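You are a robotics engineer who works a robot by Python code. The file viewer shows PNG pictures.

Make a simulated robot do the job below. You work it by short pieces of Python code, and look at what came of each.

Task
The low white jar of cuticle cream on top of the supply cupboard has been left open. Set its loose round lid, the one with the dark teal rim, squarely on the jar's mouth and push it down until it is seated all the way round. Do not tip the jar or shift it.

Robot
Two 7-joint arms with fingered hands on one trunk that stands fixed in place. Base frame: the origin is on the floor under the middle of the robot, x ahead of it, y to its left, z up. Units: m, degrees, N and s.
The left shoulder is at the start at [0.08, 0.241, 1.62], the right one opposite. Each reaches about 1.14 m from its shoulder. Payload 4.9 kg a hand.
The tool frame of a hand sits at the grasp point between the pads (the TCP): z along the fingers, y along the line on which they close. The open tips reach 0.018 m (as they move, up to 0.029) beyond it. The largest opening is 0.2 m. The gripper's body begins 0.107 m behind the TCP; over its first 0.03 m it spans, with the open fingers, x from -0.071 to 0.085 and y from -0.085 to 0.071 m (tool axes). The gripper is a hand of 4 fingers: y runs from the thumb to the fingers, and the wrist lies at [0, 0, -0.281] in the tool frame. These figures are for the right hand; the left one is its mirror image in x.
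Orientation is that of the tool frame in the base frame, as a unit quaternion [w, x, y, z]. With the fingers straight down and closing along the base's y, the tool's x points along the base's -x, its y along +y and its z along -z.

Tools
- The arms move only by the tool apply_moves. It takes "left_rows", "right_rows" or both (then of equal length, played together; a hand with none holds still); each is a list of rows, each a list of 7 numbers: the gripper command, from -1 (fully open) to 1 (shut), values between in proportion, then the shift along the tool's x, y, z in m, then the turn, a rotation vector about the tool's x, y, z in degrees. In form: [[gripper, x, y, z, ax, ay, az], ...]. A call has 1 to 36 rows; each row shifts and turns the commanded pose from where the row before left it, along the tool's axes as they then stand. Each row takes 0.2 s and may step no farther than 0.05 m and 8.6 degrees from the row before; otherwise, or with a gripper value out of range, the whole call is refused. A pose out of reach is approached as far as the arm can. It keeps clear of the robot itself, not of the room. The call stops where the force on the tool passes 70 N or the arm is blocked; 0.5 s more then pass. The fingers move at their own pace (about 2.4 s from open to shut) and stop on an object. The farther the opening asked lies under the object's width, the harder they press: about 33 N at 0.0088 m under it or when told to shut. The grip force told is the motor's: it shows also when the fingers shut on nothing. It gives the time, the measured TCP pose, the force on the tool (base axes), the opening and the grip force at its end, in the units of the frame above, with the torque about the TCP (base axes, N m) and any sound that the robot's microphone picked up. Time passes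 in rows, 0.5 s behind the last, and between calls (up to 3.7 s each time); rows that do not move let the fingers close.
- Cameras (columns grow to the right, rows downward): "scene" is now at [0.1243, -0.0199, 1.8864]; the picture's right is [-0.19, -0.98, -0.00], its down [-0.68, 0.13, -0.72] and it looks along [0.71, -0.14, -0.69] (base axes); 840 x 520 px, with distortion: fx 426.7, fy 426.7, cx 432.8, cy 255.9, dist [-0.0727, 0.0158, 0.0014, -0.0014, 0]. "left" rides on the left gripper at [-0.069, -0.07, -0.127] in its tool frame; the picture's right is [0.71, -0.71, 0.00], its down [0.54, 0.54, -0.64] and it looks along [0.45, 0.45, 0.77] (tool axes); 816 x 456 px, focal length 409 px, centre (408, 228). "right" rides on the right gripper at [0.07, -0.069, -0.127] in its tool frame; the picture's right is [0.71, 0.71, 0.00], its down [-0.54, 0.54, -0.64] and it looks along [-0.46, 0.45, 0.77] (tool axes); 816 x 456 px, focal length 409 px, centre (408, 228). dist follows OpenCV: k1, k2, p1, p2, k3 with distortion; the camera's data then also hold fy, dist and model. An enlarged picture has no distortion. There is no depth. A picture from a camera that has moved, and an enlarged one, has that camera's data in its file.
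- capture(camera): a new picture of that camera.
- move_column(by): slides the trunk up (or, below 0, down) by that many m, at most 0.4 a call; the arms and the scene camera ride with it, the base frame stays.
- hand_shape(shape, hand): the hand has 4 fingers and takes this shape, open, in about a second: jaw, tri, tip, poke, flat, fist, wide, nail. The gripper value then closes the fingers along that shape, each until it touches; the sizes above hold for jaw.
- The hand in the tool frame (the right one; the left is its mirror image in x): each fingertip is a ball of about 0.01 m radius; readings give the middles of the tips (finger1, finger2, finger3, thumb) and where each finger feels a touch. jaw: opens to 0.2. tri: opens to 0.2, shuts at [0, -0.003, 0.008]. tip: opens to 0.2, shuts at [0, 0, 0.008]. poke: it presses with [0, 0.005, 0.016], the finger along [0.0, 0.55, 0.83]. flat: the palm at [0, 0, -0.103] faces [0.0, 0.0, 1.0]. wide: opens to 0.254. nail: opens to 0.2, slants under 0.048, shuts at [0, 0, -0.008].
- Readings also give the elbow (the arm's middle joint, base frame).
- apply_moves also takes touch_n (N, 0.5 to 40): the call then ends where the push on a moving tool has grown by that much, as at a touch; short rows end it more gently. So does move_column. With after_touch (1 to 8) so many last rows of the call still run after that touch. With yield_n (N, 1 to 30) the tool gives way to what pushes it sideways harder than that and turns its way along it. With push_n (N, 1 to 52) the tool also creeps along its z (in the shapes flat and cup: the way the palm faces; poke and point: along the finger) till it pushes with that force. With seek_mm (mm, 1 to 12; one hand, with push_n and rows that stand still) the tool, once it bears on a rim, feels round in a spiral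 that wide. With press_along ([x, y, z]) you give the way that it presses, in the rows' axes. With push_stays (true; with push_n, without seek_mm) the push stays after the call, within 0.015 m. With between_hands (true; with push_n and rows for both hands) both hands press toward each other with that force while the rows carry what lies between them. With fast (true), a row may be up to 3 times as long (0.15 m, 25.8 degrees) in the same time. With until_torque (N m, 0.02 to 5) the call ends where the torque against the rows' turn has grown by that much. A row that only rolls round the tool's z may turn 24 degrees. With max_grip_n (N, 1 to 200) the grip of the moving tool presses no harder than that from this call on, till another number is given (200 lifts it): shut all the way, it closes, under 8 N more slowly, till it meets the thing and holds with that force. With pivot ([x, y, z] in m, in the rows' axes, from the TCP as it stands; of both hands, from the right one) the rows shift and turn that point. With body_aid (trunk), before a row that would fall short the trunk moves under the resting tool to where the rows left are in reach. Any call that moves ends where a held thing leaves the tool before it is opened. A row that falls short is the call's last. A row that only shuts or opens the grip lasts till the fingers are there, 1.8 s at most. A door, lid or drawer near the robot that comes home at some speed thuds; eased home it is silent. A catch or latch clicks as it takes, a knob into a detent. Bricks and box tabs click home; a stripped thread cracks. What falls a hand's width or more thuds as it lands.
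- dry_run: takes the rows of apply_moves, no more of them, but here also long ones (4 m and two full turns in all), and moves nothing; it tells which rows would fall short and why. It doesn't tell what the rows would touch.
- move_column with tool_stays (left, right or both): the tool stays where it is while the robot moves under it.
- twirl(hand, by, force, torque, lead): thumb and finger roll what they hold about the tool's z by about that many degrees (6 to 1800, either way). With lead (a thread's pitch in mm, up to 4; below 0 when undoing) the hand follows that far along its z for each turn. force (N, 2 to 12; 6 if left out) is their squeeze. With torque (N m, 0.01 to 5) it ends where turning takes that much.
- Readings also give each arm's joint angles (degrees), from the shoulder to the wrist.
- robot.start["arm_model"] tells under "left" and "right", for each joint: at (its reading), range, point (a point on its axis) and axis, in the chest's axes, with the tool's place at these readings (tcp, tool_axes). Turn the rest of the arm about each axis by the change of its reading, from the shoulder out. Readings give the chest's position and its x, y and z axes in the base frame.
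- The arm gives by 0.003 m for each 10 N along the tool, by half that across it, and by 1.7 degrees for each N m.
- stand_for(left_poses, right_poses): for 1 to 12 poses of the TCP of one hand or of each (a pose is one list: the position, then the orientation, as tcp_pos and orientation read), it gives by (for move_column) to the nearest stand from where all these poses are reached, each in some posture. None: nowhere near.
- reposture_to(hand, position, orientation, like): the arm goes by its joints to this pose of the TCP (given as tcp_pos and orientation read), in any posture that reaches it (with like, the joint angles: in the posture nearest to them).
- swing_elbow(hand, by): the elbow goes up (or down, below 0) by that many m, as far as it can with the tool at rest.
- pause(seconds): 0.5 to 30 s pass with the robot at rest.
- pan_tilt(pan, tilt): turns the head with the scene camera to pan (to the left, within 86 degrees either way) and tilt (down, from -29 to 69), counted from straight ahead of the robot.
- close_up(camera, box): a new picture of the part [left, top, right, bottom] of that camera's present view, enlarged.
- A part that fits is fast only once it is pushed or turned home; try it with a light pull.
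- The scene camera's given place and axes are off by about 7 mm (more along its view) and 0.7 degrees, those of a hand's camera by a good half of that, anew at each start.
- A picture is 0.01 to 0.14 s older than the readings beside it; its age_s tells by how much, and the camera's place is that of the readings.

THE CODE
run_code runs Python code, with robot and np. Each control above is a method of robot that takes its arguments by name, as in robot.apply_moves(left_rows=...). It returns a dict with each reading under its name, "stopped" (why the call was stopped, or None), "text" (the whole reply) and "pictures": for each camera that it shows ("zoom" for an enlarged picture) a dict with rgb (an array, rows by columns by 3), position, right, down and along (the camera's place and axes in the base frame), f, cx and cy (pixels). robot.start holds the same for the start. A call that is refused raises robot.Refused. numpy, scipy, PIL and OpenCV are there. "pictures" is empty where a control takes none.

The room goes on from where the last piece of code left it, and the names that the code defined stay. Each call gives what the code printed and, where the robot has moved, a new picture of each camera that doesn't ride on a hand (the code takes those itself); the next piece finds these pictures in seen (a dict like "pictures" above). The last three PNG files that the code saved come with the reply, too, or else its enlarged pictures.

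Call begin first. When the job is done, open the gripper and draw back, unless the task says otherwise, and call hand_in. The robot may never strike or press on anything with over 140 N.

Request:
begin()

```text
The code runs in /workdir/runs/start0.
time_s: 0.0
left_tcp_pos: [0.6371, 0.0501, 1.0611]
left_orientation: [-0.001, 0.0, 1.0, 0.001]
left_contact_force: [0.4, -0.3, 0.9]
left_wrist_torque: [0.01, 0.01, -0.01]
left_gripper_width: 0.1999
left_finger_force: 0.0
left_shape: jaw
left_fingertips: [[-0.1102, -0.0002, 0.0073], [-0.0004, 0.1094, 0.0084], [0.1098, 0.0, 0.0078], [0.0007, -0.1098, 0.0079]]
left_joint angles: [-16.1, 19.7, -3.6, 94.6, 1.3, -114.1, 110.0]
left_elbow: [0.2602, 0.1842, 1.2127]
right_tcp_pos: [0.6164, -0.5293, 1.0663]
right_orientation: [-0.001, 0.0, 1.0, 0.001]
right_contact_force: [0.3, -0.1, -0.1]
right_wrist_torque: [-0.01, -0.04, 0.02]
right_gripper_width: 0.1996
right_finger_force: 0.1
right_shape: jaw
right_fingertips: [[0.1092, 0.0, 0.0081], [0.0, 0.1092, 0.0083], [-0.109, -0.0003, 0.0083], [0.0003, -0.1107, 0.0088]]
right_joint angles: [41.0, 23.3, -16.9, 91.1, 7.2, -113.1, -112.5]
right_elbow: [0.2493, -0.3711, 1.2233]
trunk travel left (down, up): [-0.638, 0.202]
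chest position: [0.0062, -0.0032, 1.6197]
chest axes: [[1.0, -0.0002, -0.004], [0.0002, 1.0, 0.0016], [0.004, -0.0016, 1.0]]
head pan, tilt: [-11.0, 43.4]
at 0 s; pictures: scene
```

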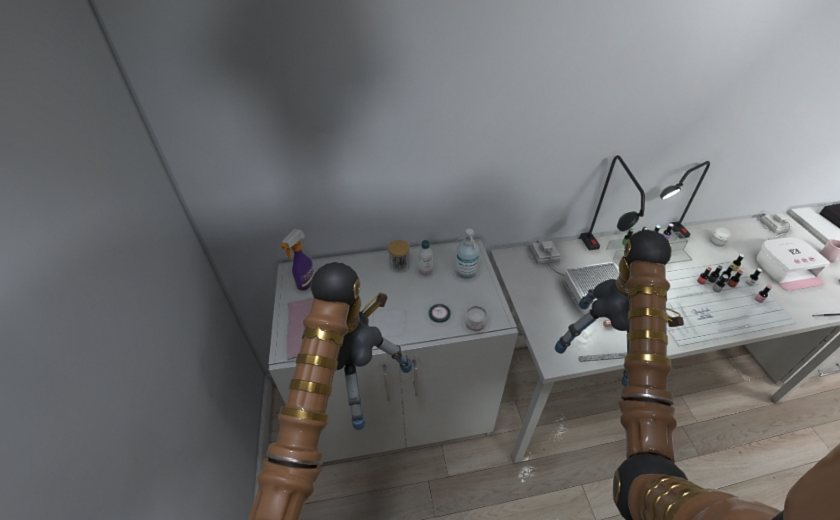

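```python
from PIL import Image
import cv2, json
print(robot.start.keys())
print(robot.start['arm_model'])
def save(p,name):
    Image.fromarray(np.asarray(p['rgb']).astype(np.uint8)).save(name)
def info(p):
    return {k:(np.round(v,4).tolist() if not isinstance(v,str) else v) for k,v in p.items() if k!='rgb'}
z=robot.close_up(camera='scene',box=[400,270,520,350])
Z0=z['pictures']['zoom'];print(info(Z0)); save(Z0,'z0.png')
l=robot.capture(camera='left');L0=l['pictures']['left'];save(L0,'l0.png');print(info(L0))
r=robot.capture(camera='right');R0=r['pictures']['right'];save(R0,'r0.png');print(info(R0))
S0=robot.start['pictures']['scene'];print(info(S0))
```

```text
dict_keys(['stopped', 'text', 'time_s', 'left_tcp_pos', 'left_orientation', 'left_contact_force', 'left_wrist_torque', 'left_gripper_width', 'left_finger_force', 'left_shape', 'left_fingertips', 'left_joint angles', 'left_elbow', 'right_tcp_pos', 'right_orientation', 'right_contact_force', 'right_wrist_torque', 'right_gripper_width', 'right_finger_force', 'right_shape', 'right_fingertips', 'right_joint angles', 'right_elbow', 'trunk travel left (down, up)', 'chest position', 'chest axes', 'head pan, tilt', 'pictures', 'arm_model'])
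{'left': {'at': [-16.13, 19.73, -3.55, 94.56, 1.29, -114.08, 109.99], 'range': [[-107.0, 107.0], [-66.0, 124.0], [-147.0, 147.0], [2.0, 147.0], [-164.0, 164.0], [-115.0, 115.0], [-172.0, 172.0]], 'point': [[0.0731, 0.2437, 0.1104], [0.0736, 0.2435, 0.0001], [0.1176, 0.2307, -0.126], [0.2569, 0.1877, -0.4061], [0.3863, 0.1415, -0.389], [0.6263, 0.0541, -0.2726], [0.6268, 0.054, -0.3426]], 'axis': [[-0.004, 0.0016, 1.0], [-0.2778, -0.9606, 0.0004], [-0.328, 0.0953, 0.9399], [-0.3332, -0.9426, -0.0207], [-0.8551, 0.3114, -0.4146], [-0.3421, -0.9397, -0.0003], [-0.0069, 0.0023, 1.0]], 'slides': [False, False, False, False, False, False, False], 'tcp': [0.6282, 0.0535, -0.5534], 'tool_axes': [[-1.0, 0.0002, -0.0069], [0.0002, 1.0, -0.0023], [0.0069, -0.0023, -1.0]]}, 'right': {'at': [41.01, 23.28, -16.9, 91.06, 7.21, -113.1, -112.53], 'range': [[-107.0, 107.0], [-66.0, 124.0], [-147.0, 147.0], [2.0, 147.0], [-164.0, 164.0], [-115.0, 115.0], [-172.0, 172.0]], 'point': [[0.0731, -0.2382, 0.1111], [0.0736, -0.2384, 0.0008], [0.1141, -0.2734, -0.1222], [0.2438, -0.3697, -0.3935], [0.3688, -0.4273, -0.3784], [0.6065, -0.5261, -0.2664], [0.607, -0.5262, -0.3364]], 'axis': [[0.004, -0.0016, -1.0], [-0.6562, -0.7546, -0.0014], [0.3018, -0.2607, -0.917], [-0.4268, -0.8971, 0.1146], [0.8468, -0.3519, 0.3989], [-0.3835, -0.9235, -0.0006], [0.0069, -0.0023, -1.0]], 'slides': [False, False, False, False, False, False, False], 'tcp': [0.6085, -0.5267, -0.5471], 'tool_axes': [[-1.0, 0.0004, -0.0069], [0.0004, 1.0, -0.0023], [0.0069, -0.0023, -1.0]]}}
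{'position': [0.1243, -0.0199, 1.8864], 'right': [-0.1905, -0.9817, -0.0008], 'down': [-0.678, 0.1322, -0.7231], 'along': [0.7099, -0.1372, -0.6908], 'f': 2749.2, 'cx': 242.8, 'cy': -90.7, 'age_s': 0.039}
{'position': [0.7066, -0.02, 1.1888], 'right': [-0.707, -0.7072, 0.0], 'down': [-0.5402, 0.5401, 0.6453], 'along': [-0.4563, 0.4562, -0.7639], 'f': 408.9, 'cx': 408.0, 'cy': 228.0, 'age_s': 0.034}
{'position': [0.5455, -0.6001, 1.1929], 'right': [-0.7076, 0.7066, 0.0005], 'down': [0.5417, 0.542, 0.6426], 'along': [0.4538, 0.4549, -0.7663], 'f': 408.9, 'cx': 408.0, 'cy': 228.0, 'age_s': 0.035}
{'position': [0.1243, -0.0199, 1.8864], 'right': [-0.1905, -0.9817, -0.0008], 'down': [-0.678, 0.1322, -0.7231], 'along': [0.7099, -0.1372, -0.6908], 'f': 426.7, 'cx': 432.8, 'cy': 255.9, 'fy': 426.7, 'dist': [-0.0727, 0.0158, 0.0014, -0.0014, 0.0], 'model': 'radial', 'age_s': 0.039}
at 0 s; pictures: z0.png, l0.png, r0.png
```

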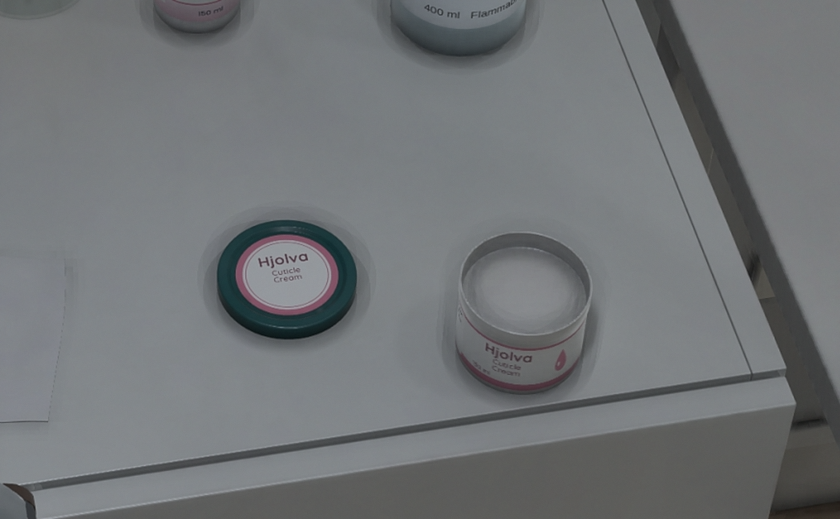

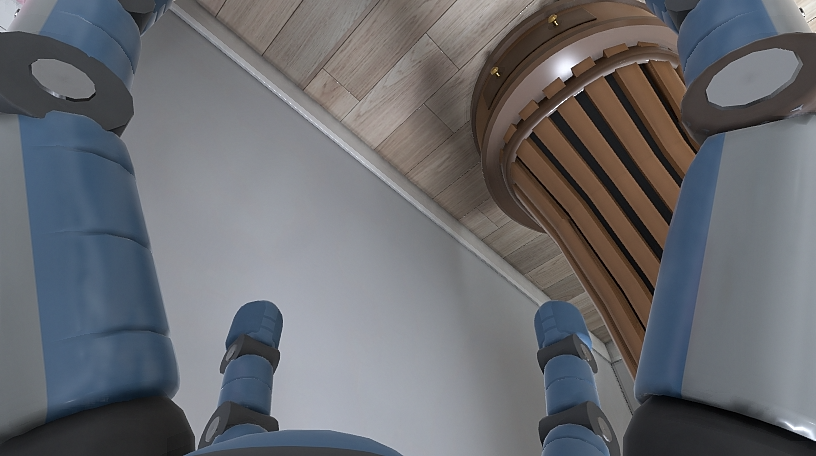

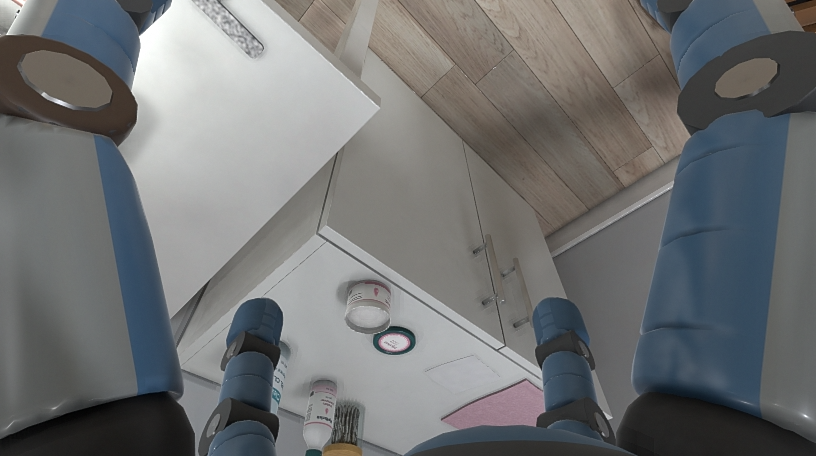

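```python
def ray(p,u,v):
    if 'dist' in p and p['dist'] is not None:
        K=np.array([[p['f'],0,p['cx']],[0,p.get('fy',p['f']),p['cy']],[0,0,1]],float)
        x,y=cv2.undistortPoints(np.array([[[u,v]]],float),K,np.array(p['dist'],float))[0,0]
    else:
        x=(u-p['cx'])/p['f'];y=(v-p['cy'])/p['f']
    d=x*np.array(p['right'])+y*np.array(p['down'])+np.array(p['along'])
    return np.array(p['position'],float),d/np.linalg.norm(d)
def tri(rs):
    A=np.zeros((3,3));b=np.zeros(3)
    for o,d in rs:
        M=np.eye(3)-np.outer(d,d);A+=M;b+=M@o
    x=np.linalg.solve(A,b)
    return x,[float(np.linalg.norm(np.cross(x-o,d))) for o,d in rs]
def onz(p,u,v,z):
    o,d=ray(p,u,v);return o+d*(z-o[2])/d[2]
def proj(p,X):
    X=np.atleast_2d(X)-np.array(p['position'])
    z=X@np.array(p['along'])
    return np.c_[p['cx']+p['f']*(X@np.array(p['right']))/z,p['cy']+p['f']*(X@np.array(p['down']))/z]
print('lid',tri([ray(Z0,287,275),ray(R0,394,341)]))
print('jar',tri([ray(Z0,526,283),ray(R0,367,318)]))
print('corner',tri([ray(Z0,786,373),ray(R0,317,234)]))
z=robot.close_up(camera='right',box=[320,260,440,370]);Z1=z['pictures']['zoom'];save(Z1,'z1.png');print(info(Z1))
z=robot.close_up(camera='scene',box=[260,210,540,400]);Z2=z['pictures']['zoom'];save(Z2,'z2.png');print(info(Z2))
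```

```text
lid (array([ 0.9746064, -0.2065338,  0.7953512]), [0.003668564885219334, 0.0036685648852195973])
jar (array([ 0.91672434, -0.31208639,  0.83639611]), [0.002741806601303969, 0.002741806601303776])
corner (array([ 0.87701234, -0.43680591,  0.78857394]), [0.0005995103752636453, 0.0005995103752637773])
{'position': [0.5455, -0.6001, 1.1929], 'right': [-0.7076, 0.7066, 0.0005], 'down': [0.5417, 0.542, 0.6426], 'along': [0.4538, 0.4549, -0.7663], 'f': 1695.0, 'cx': 524.1, 'cy': -132.7, 'age_s': 0.035}
{'position': [0.1243, -0.0199, 1.8864], 'right': [-0.1905, -0.9817, -0.0008], 'down': [-0.678, 0.1322, -0.7231], 'along': [0.7099, -0.1372, -0.6908], 'f': 1147.6, 'cx': 510.2, 'cy': 125.2, 'age_s': 0.039}
at 0 s; pictures: z1.png, z2.png
```

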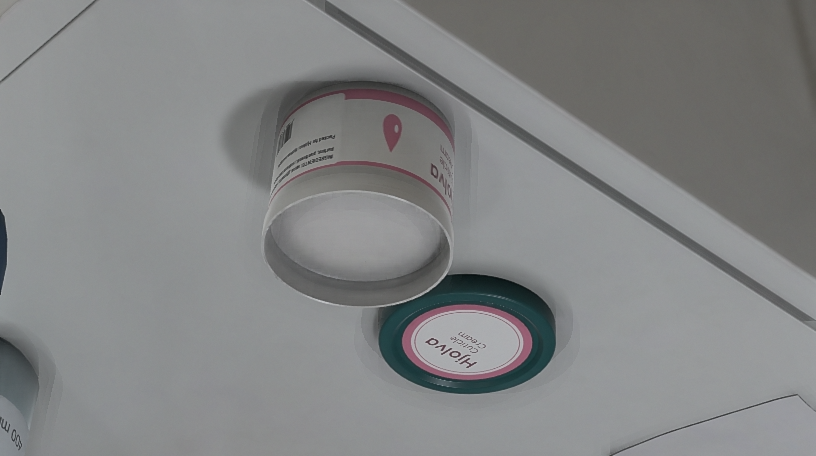

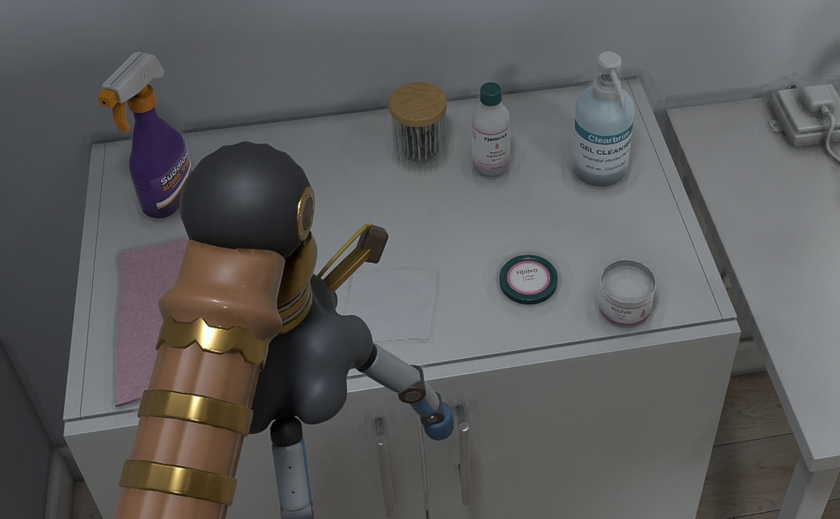

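```python
from scipy.spatial.transform import Rotation as Rot
def q2R(q): return Rot.from_quat([q[1],q[2],q[3],q[0]])
def R2q(R):
    x,y,z,w=R.as_quat();return [float(w),float(x),float(y),float(z)]
DOWN=q2R([0,0,1,0])
def ori(yaw=0,lean=0):
    return Rot.from_euler('y',-lean,degrees=True)*Rot.from_euler('z',yaw,degrees=True)*DOWN
for lean in [0,5,10,15,20,25]:
    for nm,ps in [('lid',[[0.975,-0.207,0.80],[0.975,-0.207,0.88]]),('jar',[[0.917,-0.312,0.84],[0.917,-0.312,0.9]])]:
        r=robot.stand_for(right_poses=[p+R2q(ori(0,lean)) for p in ps])
        print(lean,nm,r['text'])
```

```text
0 lid by: None
0 jar by: None
5 lid by: None
5 jar by: -0.5
10 lid by: None
10 jar by: -0.4
15 lid by: None
15 jar by: -0.4
20 lid by: -0.5
20 jar by: -0.4
25 lid by: -0.5
25 jar by: -0.5
at 0 s; pictures: scene
```

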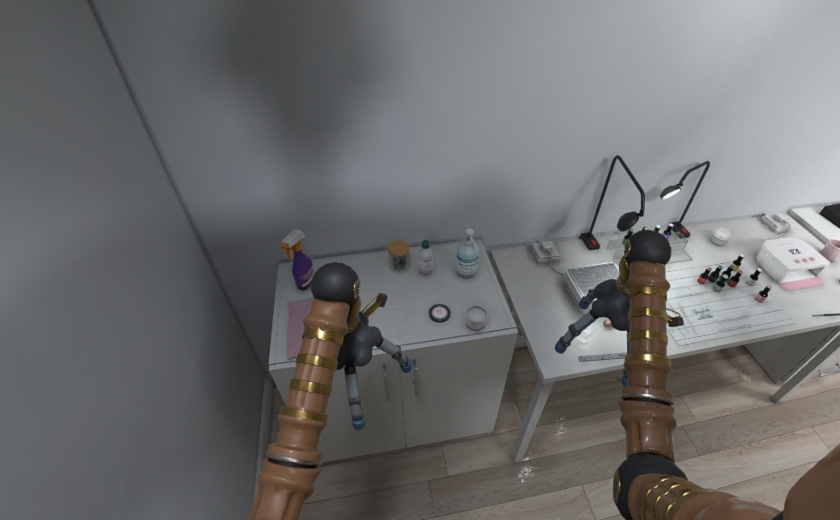

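```python
print('desk corner',tri([ray(S0,546,380),ray(R0,380,100)]))
for nm,(u,v) in dict(cup_fl=(65,425),cup_fr=(738,322),cup_br=(637,78),cup_bl=(92,143),gel=(603,170),bot=(490,168),wood=(418,155),spray=(160,205)).items():
    print(nm,onz(Z2,u,v,0.787).round(3))
for lean in [10,12,14,16,18,20]:
    for yaw in [0,90,180,-90]:
        r=robot.stand_for(right_poses=[[0.975,-0.207,0.80]+R2q(ori(yaw,lean))])
        print(lean,yaw,r['text'],end=' | ')
    print()
for lean in [0,2,4,6]:
    for yaw in [0,90,180,-90]:
        r=robot.stand_for(right_poses=[[0.917,-0.312,0.845]+R2q(ori(yaw,lean))])
        print(lean,yaw,r['text'],end=' | ')
    print()
```

```text
desk corner (array([ 0.70980814, -0.4847367 ,  0.72678116]), [0.003919788805651126, 0.003919788805651431])
cup_fl [0.883 0.328 0.787]
cup_fr [ 0.874 -0.437  0.787]
cup_br [ 1.316 -0.437  0.787]
cup_bl [1.329 0.329 0.787]
gel [ 1.146 -0.343  0.787]
bot [ 1.178 -0.196  0.787]
wood [ 1.221 -0.105  0.787]
spray [1.194 0.235 0.787]
10 0 by: None | 10 90 by: None | 10 180 by: None | 10 -90 by: None | 
12 0 by: None | 12 90 by: None | 12 180 by: None | 12 -90 by: None | 
14 0 by: None | 14 90 by: None | 14 180 by: None | 14 -90 by: None | 
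16 0 by: -0.5 | 16 90 by: -0.5 | 16 180 by: -0.5 | 16 -90 by: -0.5 | 
18 0 by: -0.5 | 18 90 by: -0.5 | 18 180 by: -0.5 | 18 -90 by: -0.5 | 
20 0 by: -0.5 | 20 90 by: -0.5 | 20 180 by: -0.5 | 20 -90 by: -0.5 | 
0 0 by: None | 0 90 by: None | 0 180 by: None | 0 -90 by: None | 
2 0 by: None | 2 90 by: None | 2 180 by: None | 2 -90 by: None | 
4 0 by: -0.5 | 4 90 by: -0.5 | 4 180 by: -0.5 | 4 -90 by: -0.5 | 
6 0 by: -0.4 | 6 90 by: -0.4 | 6 180 by: -0.4 | 6 -90 by: -0.4 |
at 0 s; pictures: scene
```

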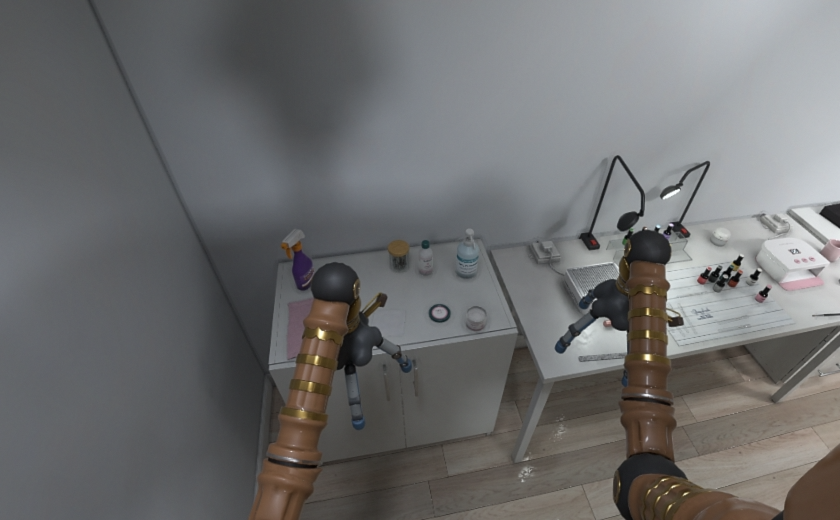

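```python
r=robot.hand_shape(shape='tip',hand='right');print(r['text'])
r=robot.apply_moves(right_rows=[[0.1,0,0,0,0,0,0]]*6);print(r['text'])
p=robot.capture(camera='right')['pictures']['right'];save(p,'r1.png')
z=robot.close_up(camera='scene',box=[520,220,720,400]);save(z['pictures']['zoom'],'z2.png')
```

```text
time_s: 0.9
left_tcp_pos: [0.6374, 0.0503, 1.0614]
left_orientation: [-0.001, 0.0, 1.0, 0.001]
left_contact_force: [0.1, -0.1, 0.4]
left_wrist_torque: [-0.01, -0.02, 0.0]
left_gripper_width: 0.1999
left_finger_force: 0.0
left_shape: jaw
left_fingertips: [[-0.1102, -0.0002, 0.0073], [-0.0004, 0.1094, 0.0084], [0.1098, 0.0, 0.0078], [0.0007, -0.1098, 0.0079]]
left_joint angles: [-16.1, 19.8, -3.6, 94.5, 1.3, -114.1, 110.0]
left_elbow: [0.2622, 0.1884, 1.2162]
right_tcp_pos: [0.6169, -0.5291, 1.0661]
right_orientation: [-0.001, 0.0, 1.0, 0.001]
right_contact_force: [-0.4, 0.0, 0.2]
right_wrist_torque: [0.0, 0.01, 0.01]
right_gripper_width: 0.1996
right_finger_force: 0.1
right_shape: tip
right_fingertips: [[0.1424, 0.0, -0.0085], [0.0, 0.1092, 0.0083], [-0.1419, 0.0002, -0.0091], [0.0003, -0.1107, 0.0088]]
right_joint angles: [41.0, 23.4, -16.9, 90.9, 7.3, -113.1, -112.5]
right_elbow: [0.2493, -0.3711, 1.2233]
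trunk travel left (down, up): [-0.638, 0.202]
chest position: [0.0062, -0.0031, 1.6197]
chest axes: [[1.0, 0.0, -0.0039], [0.0, 1.0, 0.0016], [0.0039, -0.0016, 1.0]]
head pan, tilt: [-11.0, 43.4]
time_s: 4.7
left_tcp_pos: [0.6374, 0.0502, 1.0614]
left_orientation: [-0.001, 0.0, 1.0, 0.001]
left_contact_force: [-0.4, -0.8, -0.7]
left_mean force: [0.02, -0.03, 0.02]
left_wrist_torque: [-0.01, 0.02, 0.04]
left_gripper_width: 0.1999
left_finger_force: 0.2
left_shape: jaw
left_fingertips: [[-0.1102, -0.0002, 0.0073], [-0.0004, 0.1094, 0.0084], [0.1098, 0.0, 0.0078], [0.0007, -0.1098, 0.0079]]
left_joint angles: [-16.1, 19.8, -3.6, 94.4, 1.3, -114.1, 110.0]
left_elbow: [0.2622, 0.1884, 1.2162]
right_tcp_pos: [0.615, -0.5289, 1.0688]
right_orientation: [-0.001, 0.0, 1.0, 0.001]
right_contact_force: [-0.8, 0.6, 0.0]
right_mean force: [-0.08, -0.07, -0.07]
right_wrist_torque: [-0.01, 0.01, -0.01]
right_gripper_width: 0.0896
right_finger_force: 0.0
right_shape: tip
right_fingertips: [[0.1464, -0.0002, -0.0123], [-0.0005, 0.054, 0.0079], [-0.1463, 0.0002, -0.0132], [0.0, -0.0547, 0.0087]]
right_joint angles: [41.1, 23.2, -16.9, 91.4, 7.2, -113.4, -112.5]
right_elbow: [0.2495, -0.3696, 1.2252]
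right joints allow a turn about the tool's z of: [340.0, -100.0]
trunk travel left (down, up): [-0.638, 0.202]
chest position: [0.0062, -0.0031, 1.6197]
chest axes: [[1.0, 0.0, -0.0039], [0.0, 1.0, 0.0016], [0.0039, -0.0016, 1.0]]
head pan, tilt: [-11.0, 43.4]
at 5 s; pictures: scene, r1.png, z2.png
```

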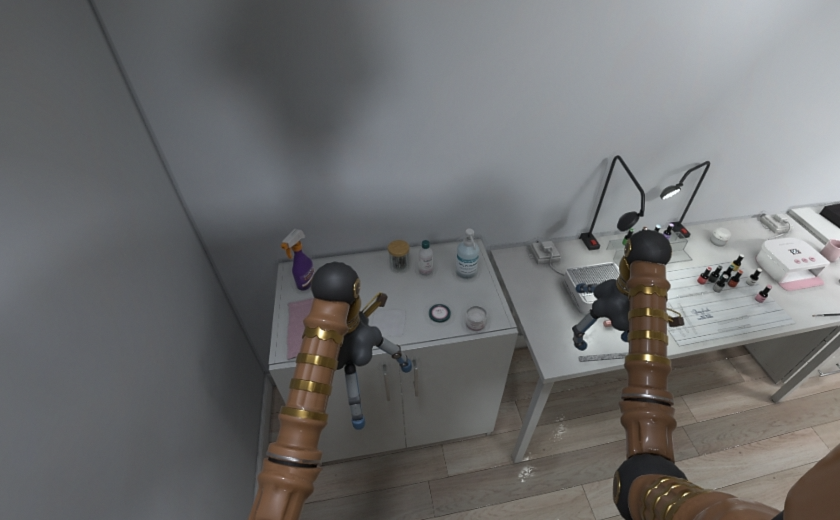

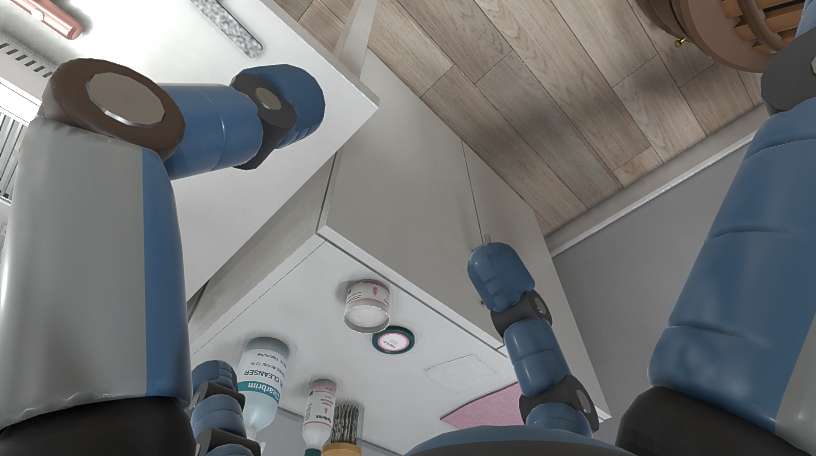

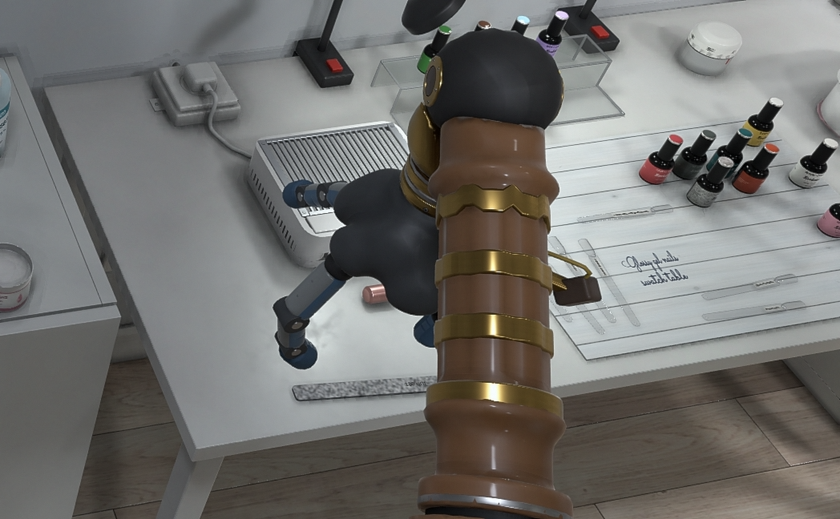

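```python
last={}
def upd(r):
    last.clear();last.update(r);return r
upd(r)
def ori2(az=0,lean=0,yaw=0):
    return Rot.from_euler('z',az,degrees=True)*Rot.from_euler('y',-lean,degrees=True)*Rot.from_euler('z',yaw,degrees=True)*DOWN
def pose(h='right'):
    return np.array(last[h+'_tcp_pos'],float),q2R(last[h+'_orientation'])
def mkrows(p0,R0,p1,R1,g,step=0.03,astep=6):
    rv=(R0.inv()*R1).as_rotvec()
    n=int(max(1,np.ceil(np.linalg.norm(p1-p0)/step),np.ceil(np.degrees(np.linalg.norm(rv))/astep)))
    rows=[];R=R0
    for i in range(n):
        d=R.inv().apply((p1-p0)/n)
        rows.append([float(g)]+d.tolist()+np.degrees(rv/n).tolist())
        R=R*Rot.from_rotvec(rv/n)
    return rows
def brief(r,h='right'):
    print('stopped',r.get('stopped'),'| t',r.get('time_s'),'| pos',r[h+'_tcp_pos'],'q',r[h+'_orientation'],'F',r[h+'_contact_force'],r.get(h+'_mean force'),'T',r[h+'_wrist_torque'],'w',r[h+'_gripper_width'],'gf',r[h+'_finger_force'],'\n  j',r[h+'_joint angles'],'elbow',r[h+'_elbow'],'chest',r['chest position'])
G={'right':0.1,'left':-1}
def goto(p1,R1=None,h='right',g=None,step=0.03,astep=6,dry=False,full=False,**kw):
    p0,R0=pose(h)
    if R1 is None:R1=R0
    if g is None:g=G[h]
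    rows=mkrows(p0,R0,np.array(p1,float),R1,g,step,astep)
    if dry:
        r=robot.dry_run(**{h+'_rows':rows});print(r['text']);return r
    G[h]=g
    r=upd(robot.apply_moves(**{h+'_rows':rows},**kw))
    if full:print(r['text'])
    else:brief(r,h)
    return r
goto([0.74,-0.32,1.08],ori2(10,25),dry=True)
goto([0.74,-0.32,1.08],ori2(10,25))
r=upd(robot.move_column(by=-0.2,tool_stays='right'));print(r['text'])
```

```text
every row is in reach
right fingertips at the last pose, as now bent (base frame): [[0.605, -0.344, 1.028], [0.735, -0.265, 1.071], [0.866, -0.298, 1.152], [0.754, -0.374, 1.071]]
stopped None | t 7.1 | pos [0.7404, -0.3201, 1.0754] q [0.217, -0.086, 0.972, 0.018] F [-0.4, -0.4, 0.4] None T [0.04, -0.02, 0.03] w 0.0896 gf 0.0 
  j [27.9, 15.8, -21.2, 99.6, 12.4, -89.7, -103.7] elbow [0.2263, -0.3004, 1.2008] chest [0.0062, -0.001, 1.6206]
time_s: 10.5
left_tcp_pos: [0.6369, 0.0499, 0.8625]
left_orientation: [-0.002, 0.0, 1.0, 0.001]
left_contact_force: [0.9, 0.2, -0.1]
left_wrist_torque: [0.01, -0.01, -0.03]
left_gripper_width: 0.1999
left_finger_force: 0.1
left_shape: jaw
left_fingertips: [[-0.1102, -0.0002, 0.0073], [-0.0004, 0.1094, 0.0084], [0.1098, 0.0, 0.0078], [0.0007, -0.1098, 0.0079]]
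left_joint angles: [-16.3, 19.8, -3.3, 94.1, 1.1, -113.8, 109.9]
left_elbow: [0.2614, 0.1853, 1.0133]
right_tcp_pos: [0.7408, -0.32, 1.0757]
right_orientation: [0.217, -0.086, 0.972, 0.018]
right_contact_force: [0.2, -0.1, 0.3]
right_wrist_torque: [-0.01, -0.01, -0.01]
right_gripper_width: 0.0896
right_finger_force: 0.0
right_shape: tip
right_fingertips: [[0.1464, -0.0002, -0.0123], [-0.0005, 0.054, 0.0079], [-0.1463, 0.0002, -0.0132], [0.0, -0.0545, 0.0077]]
right_joint angles: [26.2, 29.4, -19.7, 111.2, 18.0, -113.0, -96.0]
right_elbow: [0.3144, -0.3415, 1.0499]
trunk travel left (down, up): [-0.438, 0.402]
chest position: [0.0064, -0.0009, 1.4231]
chest axes: [[1.0, 0.0, -0.0043], [0.0, 1.0, 0.0011], [0.0043, -0.0011, 1.0]]
head pan, tilt: [-11.0, 43.4]
at 11 s; pictures: scene
```

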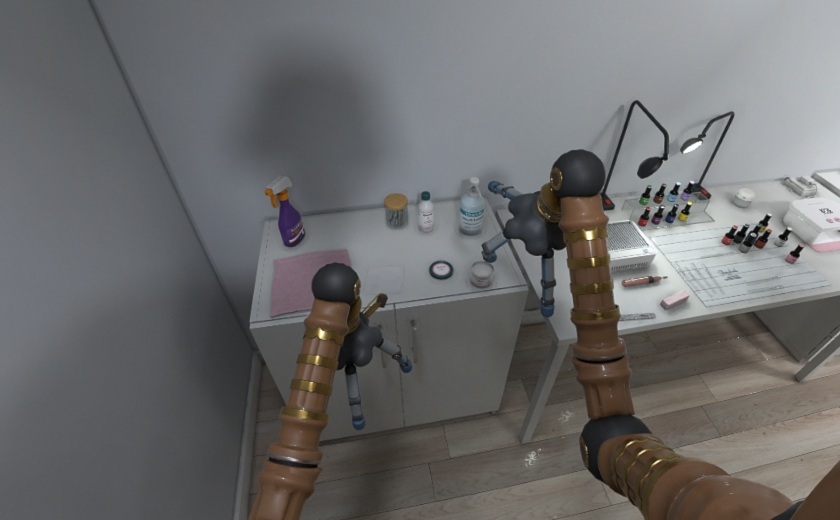

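```python
views=[]
def shot(cam='right',name=None,box=None):
    if box is None: p=robot.capture(camera=cam)['pictures'][cam]
    else: p=robot.close_up(camera=cam,box=[int(b) for b in box])['pictures']['zoom']
    p=dict(p);p['tcp']=pose('right')[0].copy();p['q']=list(last['right_orientation'])
    if name:save(p,name)
    return p
A=shot('right','a.png')
goto([0.85,-0.31,0.97],ori2(15,24))
r=upd(robot.move_column(by=-0.15,tool_stays='right'));brief(r);brief(r,'left')
B=shot('right','b.png')
```

```text
stopped None | t 12.3 | pos [0.8493, -0.3096, 0.9697] q [0.206, -0.124, 0.97, 0.028] F [0.7, -0.5, -0.3] None T [0.02, 0.02, 0.0] w 0.0896 gf 0.0 
  j [22.7, 34.4, -21.2, 85.6, 18.8, -93.8, -101.9] elbow [0.346, -0.3381, 1.0757] chest [0.0064, -0.0008, 1.4231]
stopped None | t 15.2 | pos [0.8505, -0.3087, 0.9691] q [0.207, -0.124, 0.97, 0.027] F [0.3, 0.0, -0.5] None T [0.01, -0.02, 0.02] w 0.0896 gf 0.0 
  j [21.3, 44.6, -18.9, 91.2, 22.3, -108.7, -97.6] elbow [0.4037, -0.3528, 0.9774] chest [0.0066, -0.0006, 1.2699]
stopped None | t 15.2 | pos [0.6368, 0.0512, 0.7123] q [-0.001, 0.0, 1.0, 0.001] F [-0.2, 1.1, -0.2] None T [-0.02, 0.01, 0.0] w 0.1999 gf 0.0 
  j [-16.2, 19.9, -3.5, 94.5, 1.2, -114.2, 110.0] elbow [0.2624, 0.1862, 0.8627] chest [0.0066, -0.0006, 1.2699]
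at 15 s; pictures: scene, a.png, b.png
```

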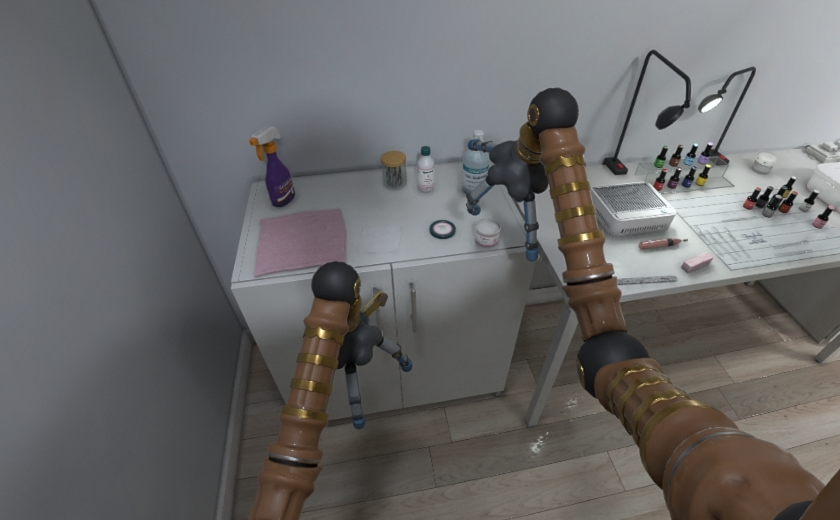

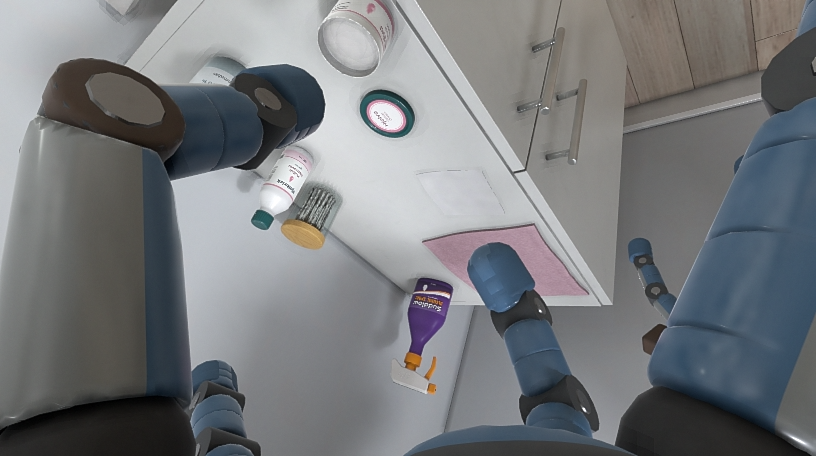

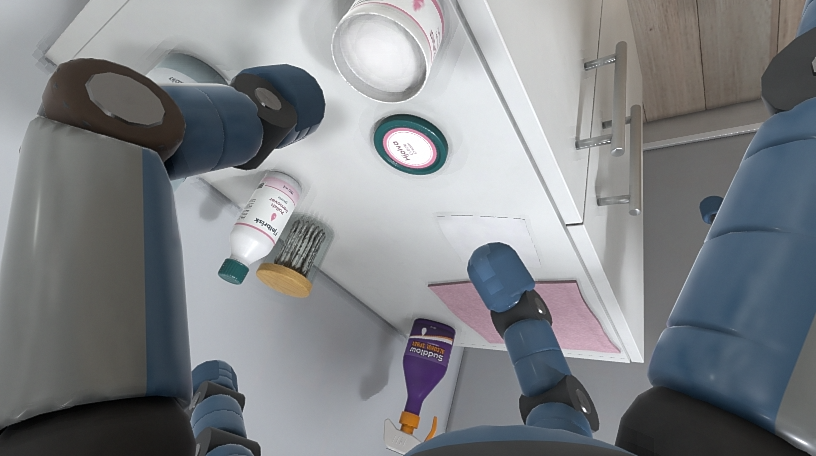

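```python
B1=shot('right','b1.png',[250,0,570,180])
goto([0.90,-0.33,0.915],ori2(20,23))
r=upd(robot.move_column(by=-0.13,tool_stays='right'));brief(r);brief(r,'left')
C=shot('right','c.png')
robot.pan_tilt(pan=-15,tilt=28)
r=upd(robot.pause(seconds=0.5));brief(r)
```

```text
stopped None | t 16.3 | pos [0.8975, -0.331, 0.9148] q [0.192, -0.173, 0.965, 0.034] F [0.2, 0.6, -0.7] None T [-0.03, -0.02, -0.02] w 0.0896 gf 0.1 
  j [21.8, 47.9, -19.7, 76.3, 24.4, -99.7, -106.9] elbow [0.4185, -0.3631, 0.9983] chest [0.0071, -0.0008, 1.2699]
stopped None | t 19.1 | pos [0.8971, -0.3306, 0.915] q [0.194, -0.173, 0.965, 0.033] F [0.4, 0.3, 0.6] None T [0.0, -0.02, -0.02] w 0.0896 gf 0.0 
  j [20.7, 57.1, -17.7, 77.8, 26.9, -109.7, -103.9] elbow [0.4547, -0.3663, 0.9306] chest [0.005, -0.0012, 1.1424]
stopped None | t 19.1 | pos [0.6351, 0.0514, 0.582] q [-0.001, 0.0, 1.0, 0.001] F [-0.5, 0.3, -1.3] None T [-0.01, 0.04, -0.03] w 0.1999 gf 0.1 
  j [-16.1, 19.9, -3.6, 94.2, 1.2, -113.9, 110.0] elbow [0.2645, 0.1836, 0.7329] chest [0.005, -0.0012, 1.1424]
stopped None | t 21.4 | pos [0.8972, -0.3307, 0.9148] q [0.194, -0.173, 0.965, 0.033] F [0.4, 0.5, -0.5] [0.09, -0.16, 0.03] T [-0.04, -0.03, 0.0] w 0.0896 gf 0.0 
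  j [20.7, 57.1, -17.7, 77.8, 26.9, -109.7, -103.9] elbow [0.4547, -0.3663, 0.9306] chest [0.0051, -0.0013, 1.1424]
at 21 s; pictures: scene, b1.png, c.png
```

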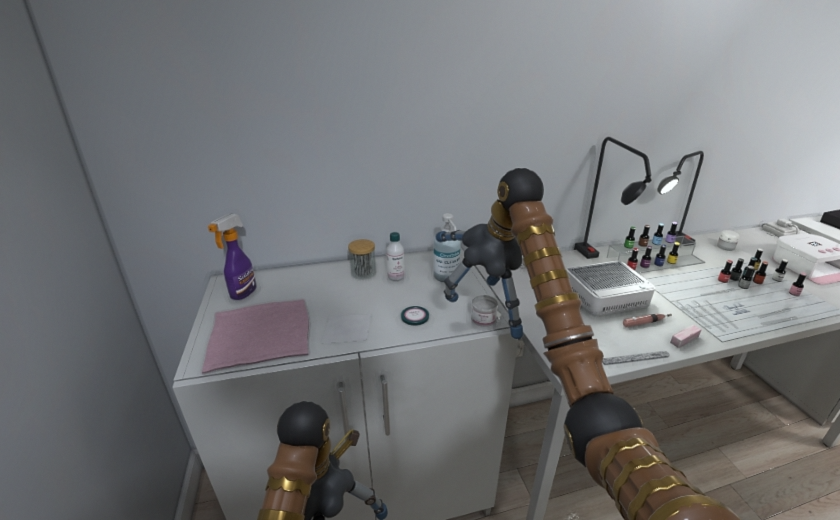

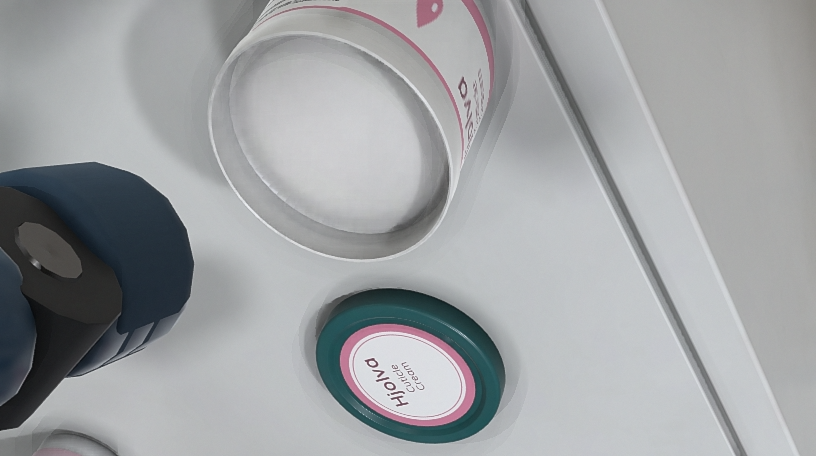

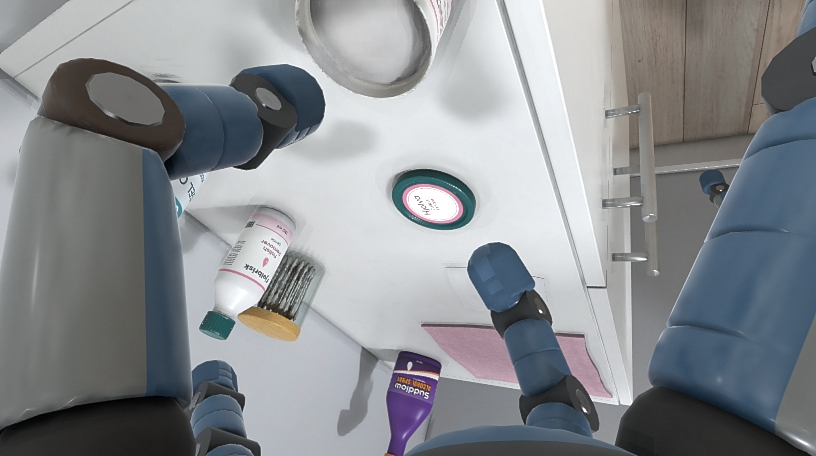

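```python
S1=shot('scene','s1.png',[385,270,525,357])
C1=shot('right','c1.png',[350,150,510,240])
C2=shot('right','c2.png',[270,0,470,112])
print(info(S1))
```

```text
{'position': [0.1321, -0.0273, 1.4333], 'right': [-0.2594, -0.9658, 0.0001], 'down': [-0.4578, 0.1228, -0.8805], 'along': [0.8504, -0.2284, -0.474], 'f': 2527.4, 'cx': 286.4, 'cy': -83.4, 'age_s': 0.033, 'tcp': [0.8972, -0.3307, 0.9148], 'q': [0.194, -0.173, 0.965, 0.033]}
at 21 s; pictures: s1.png, c1.png, c2.png
```

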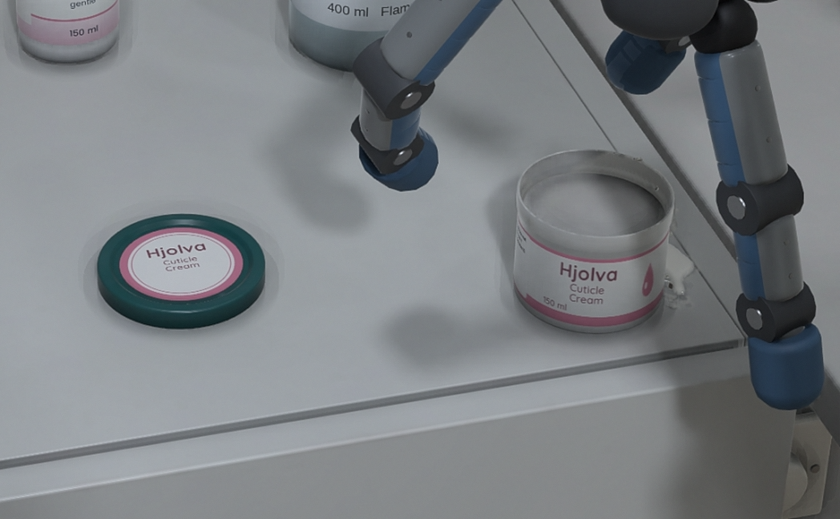

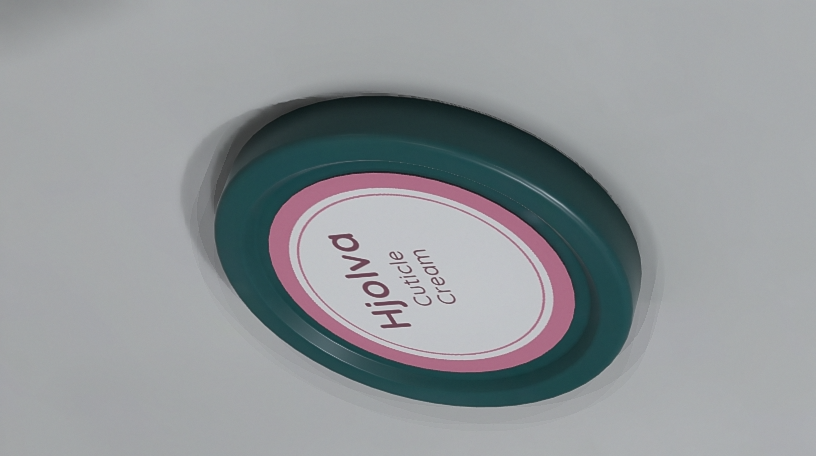

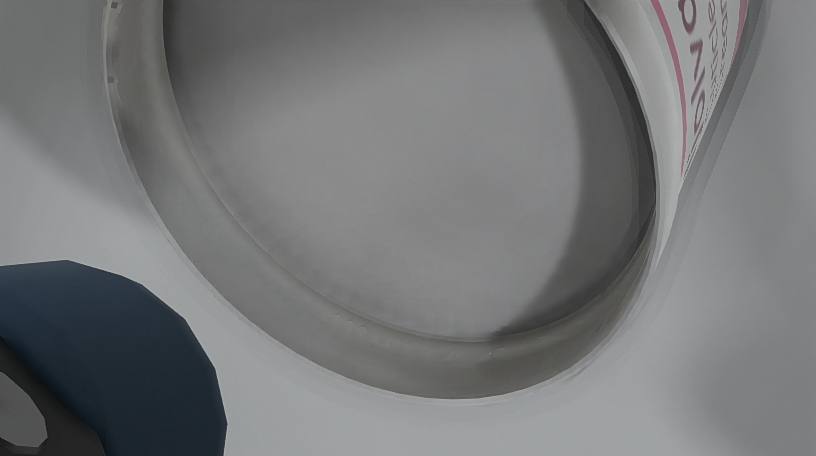

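```python
from scipy.optimize import least_squares
from scipy import ndimage as ndi
def pinkring(p,seed):
    im=np.asarray(p['rgb']).astype(float)
    im=cv2.GaussianBlur(im,(0,0),0.8)
    teal=(im[...,1]-im[...,0])
    m=(teal>6)&(im[...,0]<70)
    lab,n=ndi.label(~m)
    reg=ndi.binary_fill_holes(lab==lab[seed[1],seed[0]])
    cs,_=cv2.findContours(reg.astype(np.uint8),cv2.RETR_EXTERNAL,cv2.CHAIN_APPROX_NONE)
    c=max(cs,key=len)[:,0,:].astype(float)
    return c
def circ_res(p,pts,c,r,n=np.array([0,0,1.])):
    # pixel-ish residual: intersect rays with the plane
    o=np.array(p['position'],float)
    d=((pts[:,0]-p['cx'])/p['f'])[:,None]*np.array(p['right'])+((pts[:,1]-p['cy'])/p['f'])[:,None]*np.array(p['down'])+np.array(p['along'])
    t=((c-o)@n)/(d@n)
    X=o+d*t[:,None]
    return np.linalg.norm(X-c,axis=1)-r
def fit_on_z(p,pts,z):
    c0=onz(p,*pts.mean(0),z)
    s=least_squares(lambda x:circ_res(p,pts,np.array([x[0],x[1],z]),x[2]),[c0[0],c0[1],0.03],loss='soft_l1',f_scale=0.0005)
    return s.x,np.std(s.fun)
lidv={'C1':(C1,(470,270)),'B1':(B1,(430,390)),'Z1':(Z1,(490,335)),'S1':(S1,(180,280)),'Z0':(Z0,(288,293))}
lidpts={k:pinkring(p,s) for k,(p,s) in lidv.items()}
for z in [0.79,0.795,0.80]:
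    for k in lidv:
        x,e=fit_on_z(lidv[k][0],lidpts[k],z);print(z,k,x.round(4),round(e,5),len(lidpts[k]))
```

```text
0.79 C1 [ 0.9803 -0.1958  0.0274] 0.00011 728
0.79 B1 [ 0.9834 -0.2     0.0273] 0.00015 339
0.79 Z1 [ 0.9783 -0.1994  0.0266] 0.00017 304
0.79 S1 [ 0.9959 -0.2125  0.0266] 0.00023 290
0.79 Z0 [ 0.9841 -0.2084  0.0263] 0.00018 265
0.795 C1 [ 0.9764 -0.2014  0.0268] 0.0001 728
0.795 B1 [ 0.9792 -0.2038  0.0268] 0.00015 339
0.795 Z1 [ 0.9729 -0.2044  0.0262] 0.00017 304
0.795 S1 [ 0.9892 -0.2111  0.0264] 0.00023 290
0.795 Z0 [ 0.9802 -0.2075  0.0262] 0.00018 265
0.8 C1 [ 0.9726 -0.207   0.0261] 0.0001 728
0.8 B1 [ 0.9749 -0.2077  0.0263] 0.00015 339
0.8 Z1 [ 0.9675 -0.2093  0.0259] 0.00017 304
0.8 S1 [ 0.9825 -0.2096  0.0262] 0.00023 290
0.8 Z0 [ 0.9763 -0.2067  0.0261] 0.00018 265
at 21 s; pictures: none, as the robot has not moved
```

```python
RG=ori2(20,23)
goto([0.95,-0.225,0.905],RG,dry=True)
goto([0.95,-0.225,0.905],RG,step=0.02)
D=shot('right','d.png')
goto([0.968,-0.21,0.86],RG,dry=True)
goto([0.968,-0.21,0.80],RG,dry=True)
```

```text
every row is in reach
right fingertips at the last pose, as now bent (base frame): [[0.819, -0.273, 0.861], [0.934, -0.173, 0.899], [1.072, -0.182, 0.976], [0.972, -0.275, 0.899]]
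stopped None | t 23.1 | pos [0.9493, -0.2258, 0.904] q [0.197, -0.171, 0.965, 0.036] F [-0.4, -1.2, 0.4] None T [0.0, 0.01, -0.02] w 0.0896 gf 0.0 
  j [12.0, 61.1, -19.4, 67.8, 25.0, -102.5, -98.4] elbow [0.4861, -0.3132, 0.9608] chest [0.0057, -0.0017, 1.1417]
every row is in reach
right fingertips at the last pose, as now bent (base frame): [[0.838, -0.257, 0.817], [0.953, -0.157, 0.855], [1.09, -0.166, 0.931], [0.99, -0.26, 0.855]]
every row is in reach
right fingertips at the last pose, as now bent (base frame): [[0.838, -0.257, 0.757], [0.953, -0.157, 0.795], [1.09, -0.166, 0.871], [0.99, -0.26, 0.795]]
at 23 s; pictures: scene, d.png
```

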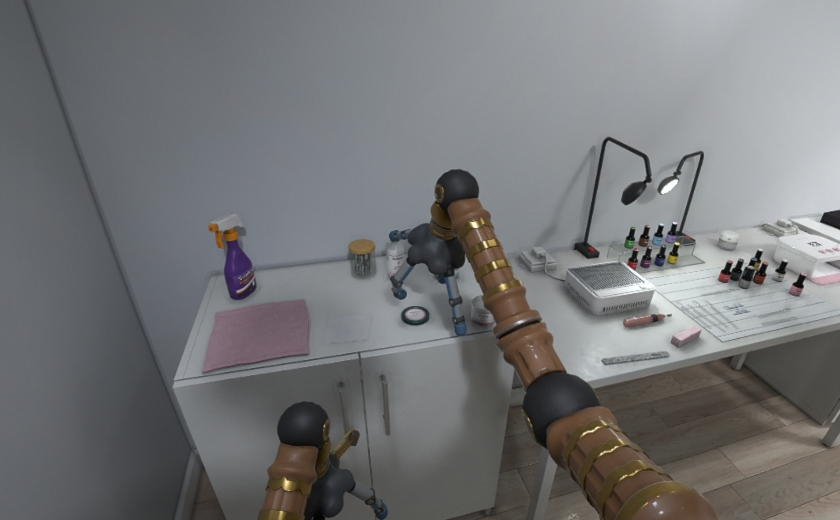

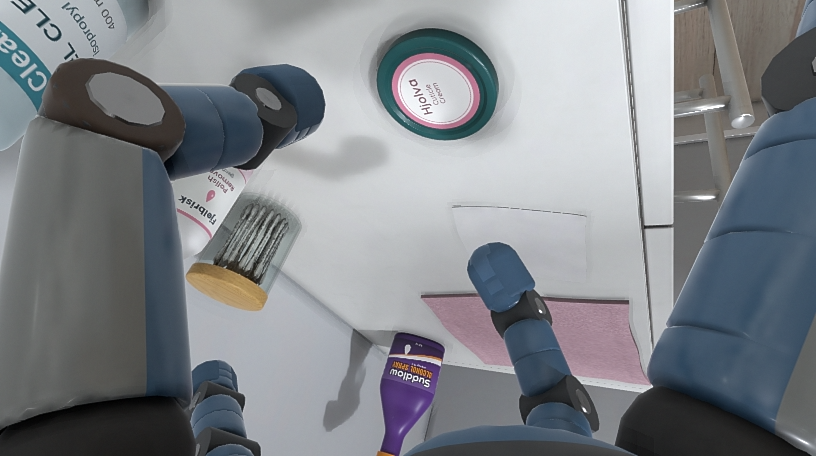

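```python
D1=shot('right','d1.png',[320,10,560,145])
print('door edge',onz(D,672,100,0.788),onz(D,672,220,0.788),onz(C,540,20,0.788),onz(C,605,280,0.788))
goto([0.966,-0.211,0.86],RG,step=0.015)
E=shot('right','e.png')
print(proj(E,[0.973,-0.208,0.8]))
u,v=proj(E,[0.973,-0.208,0.8])[0]
E1=shot('right','e1.png',[u-135,v-76,u+135,v+76])
```

```text
door edge [ 0.85425625 -0.16326692  0.788     ] [ 0.85446823 -0.05857642  0.788     ] [ 0.85875424 -0.32861891  0.788     ] [ 0.85519728 -0.06620036  0.788     ]
stopped None | t 24.3 | pos [0.9663, -0.2117, 0.8632] q [0.196, -0.168, 0.965, 0.037] F [0.6, 0.1, -1.2] None T [0.02, 0.0, -0.02] w 0.0896 gf 0.1 
  j [10.4, 60.5, -20.0, 62.4, 24.1, -96.7, -98.5] elbow [0.4841, -0.2997, 0.9551] chest [0.0057, -0.0019, 1.1417]
[[434.49974814 116.25483986]]
at 24 s; pictures: scene, d1.png, e.png, e1.png
```

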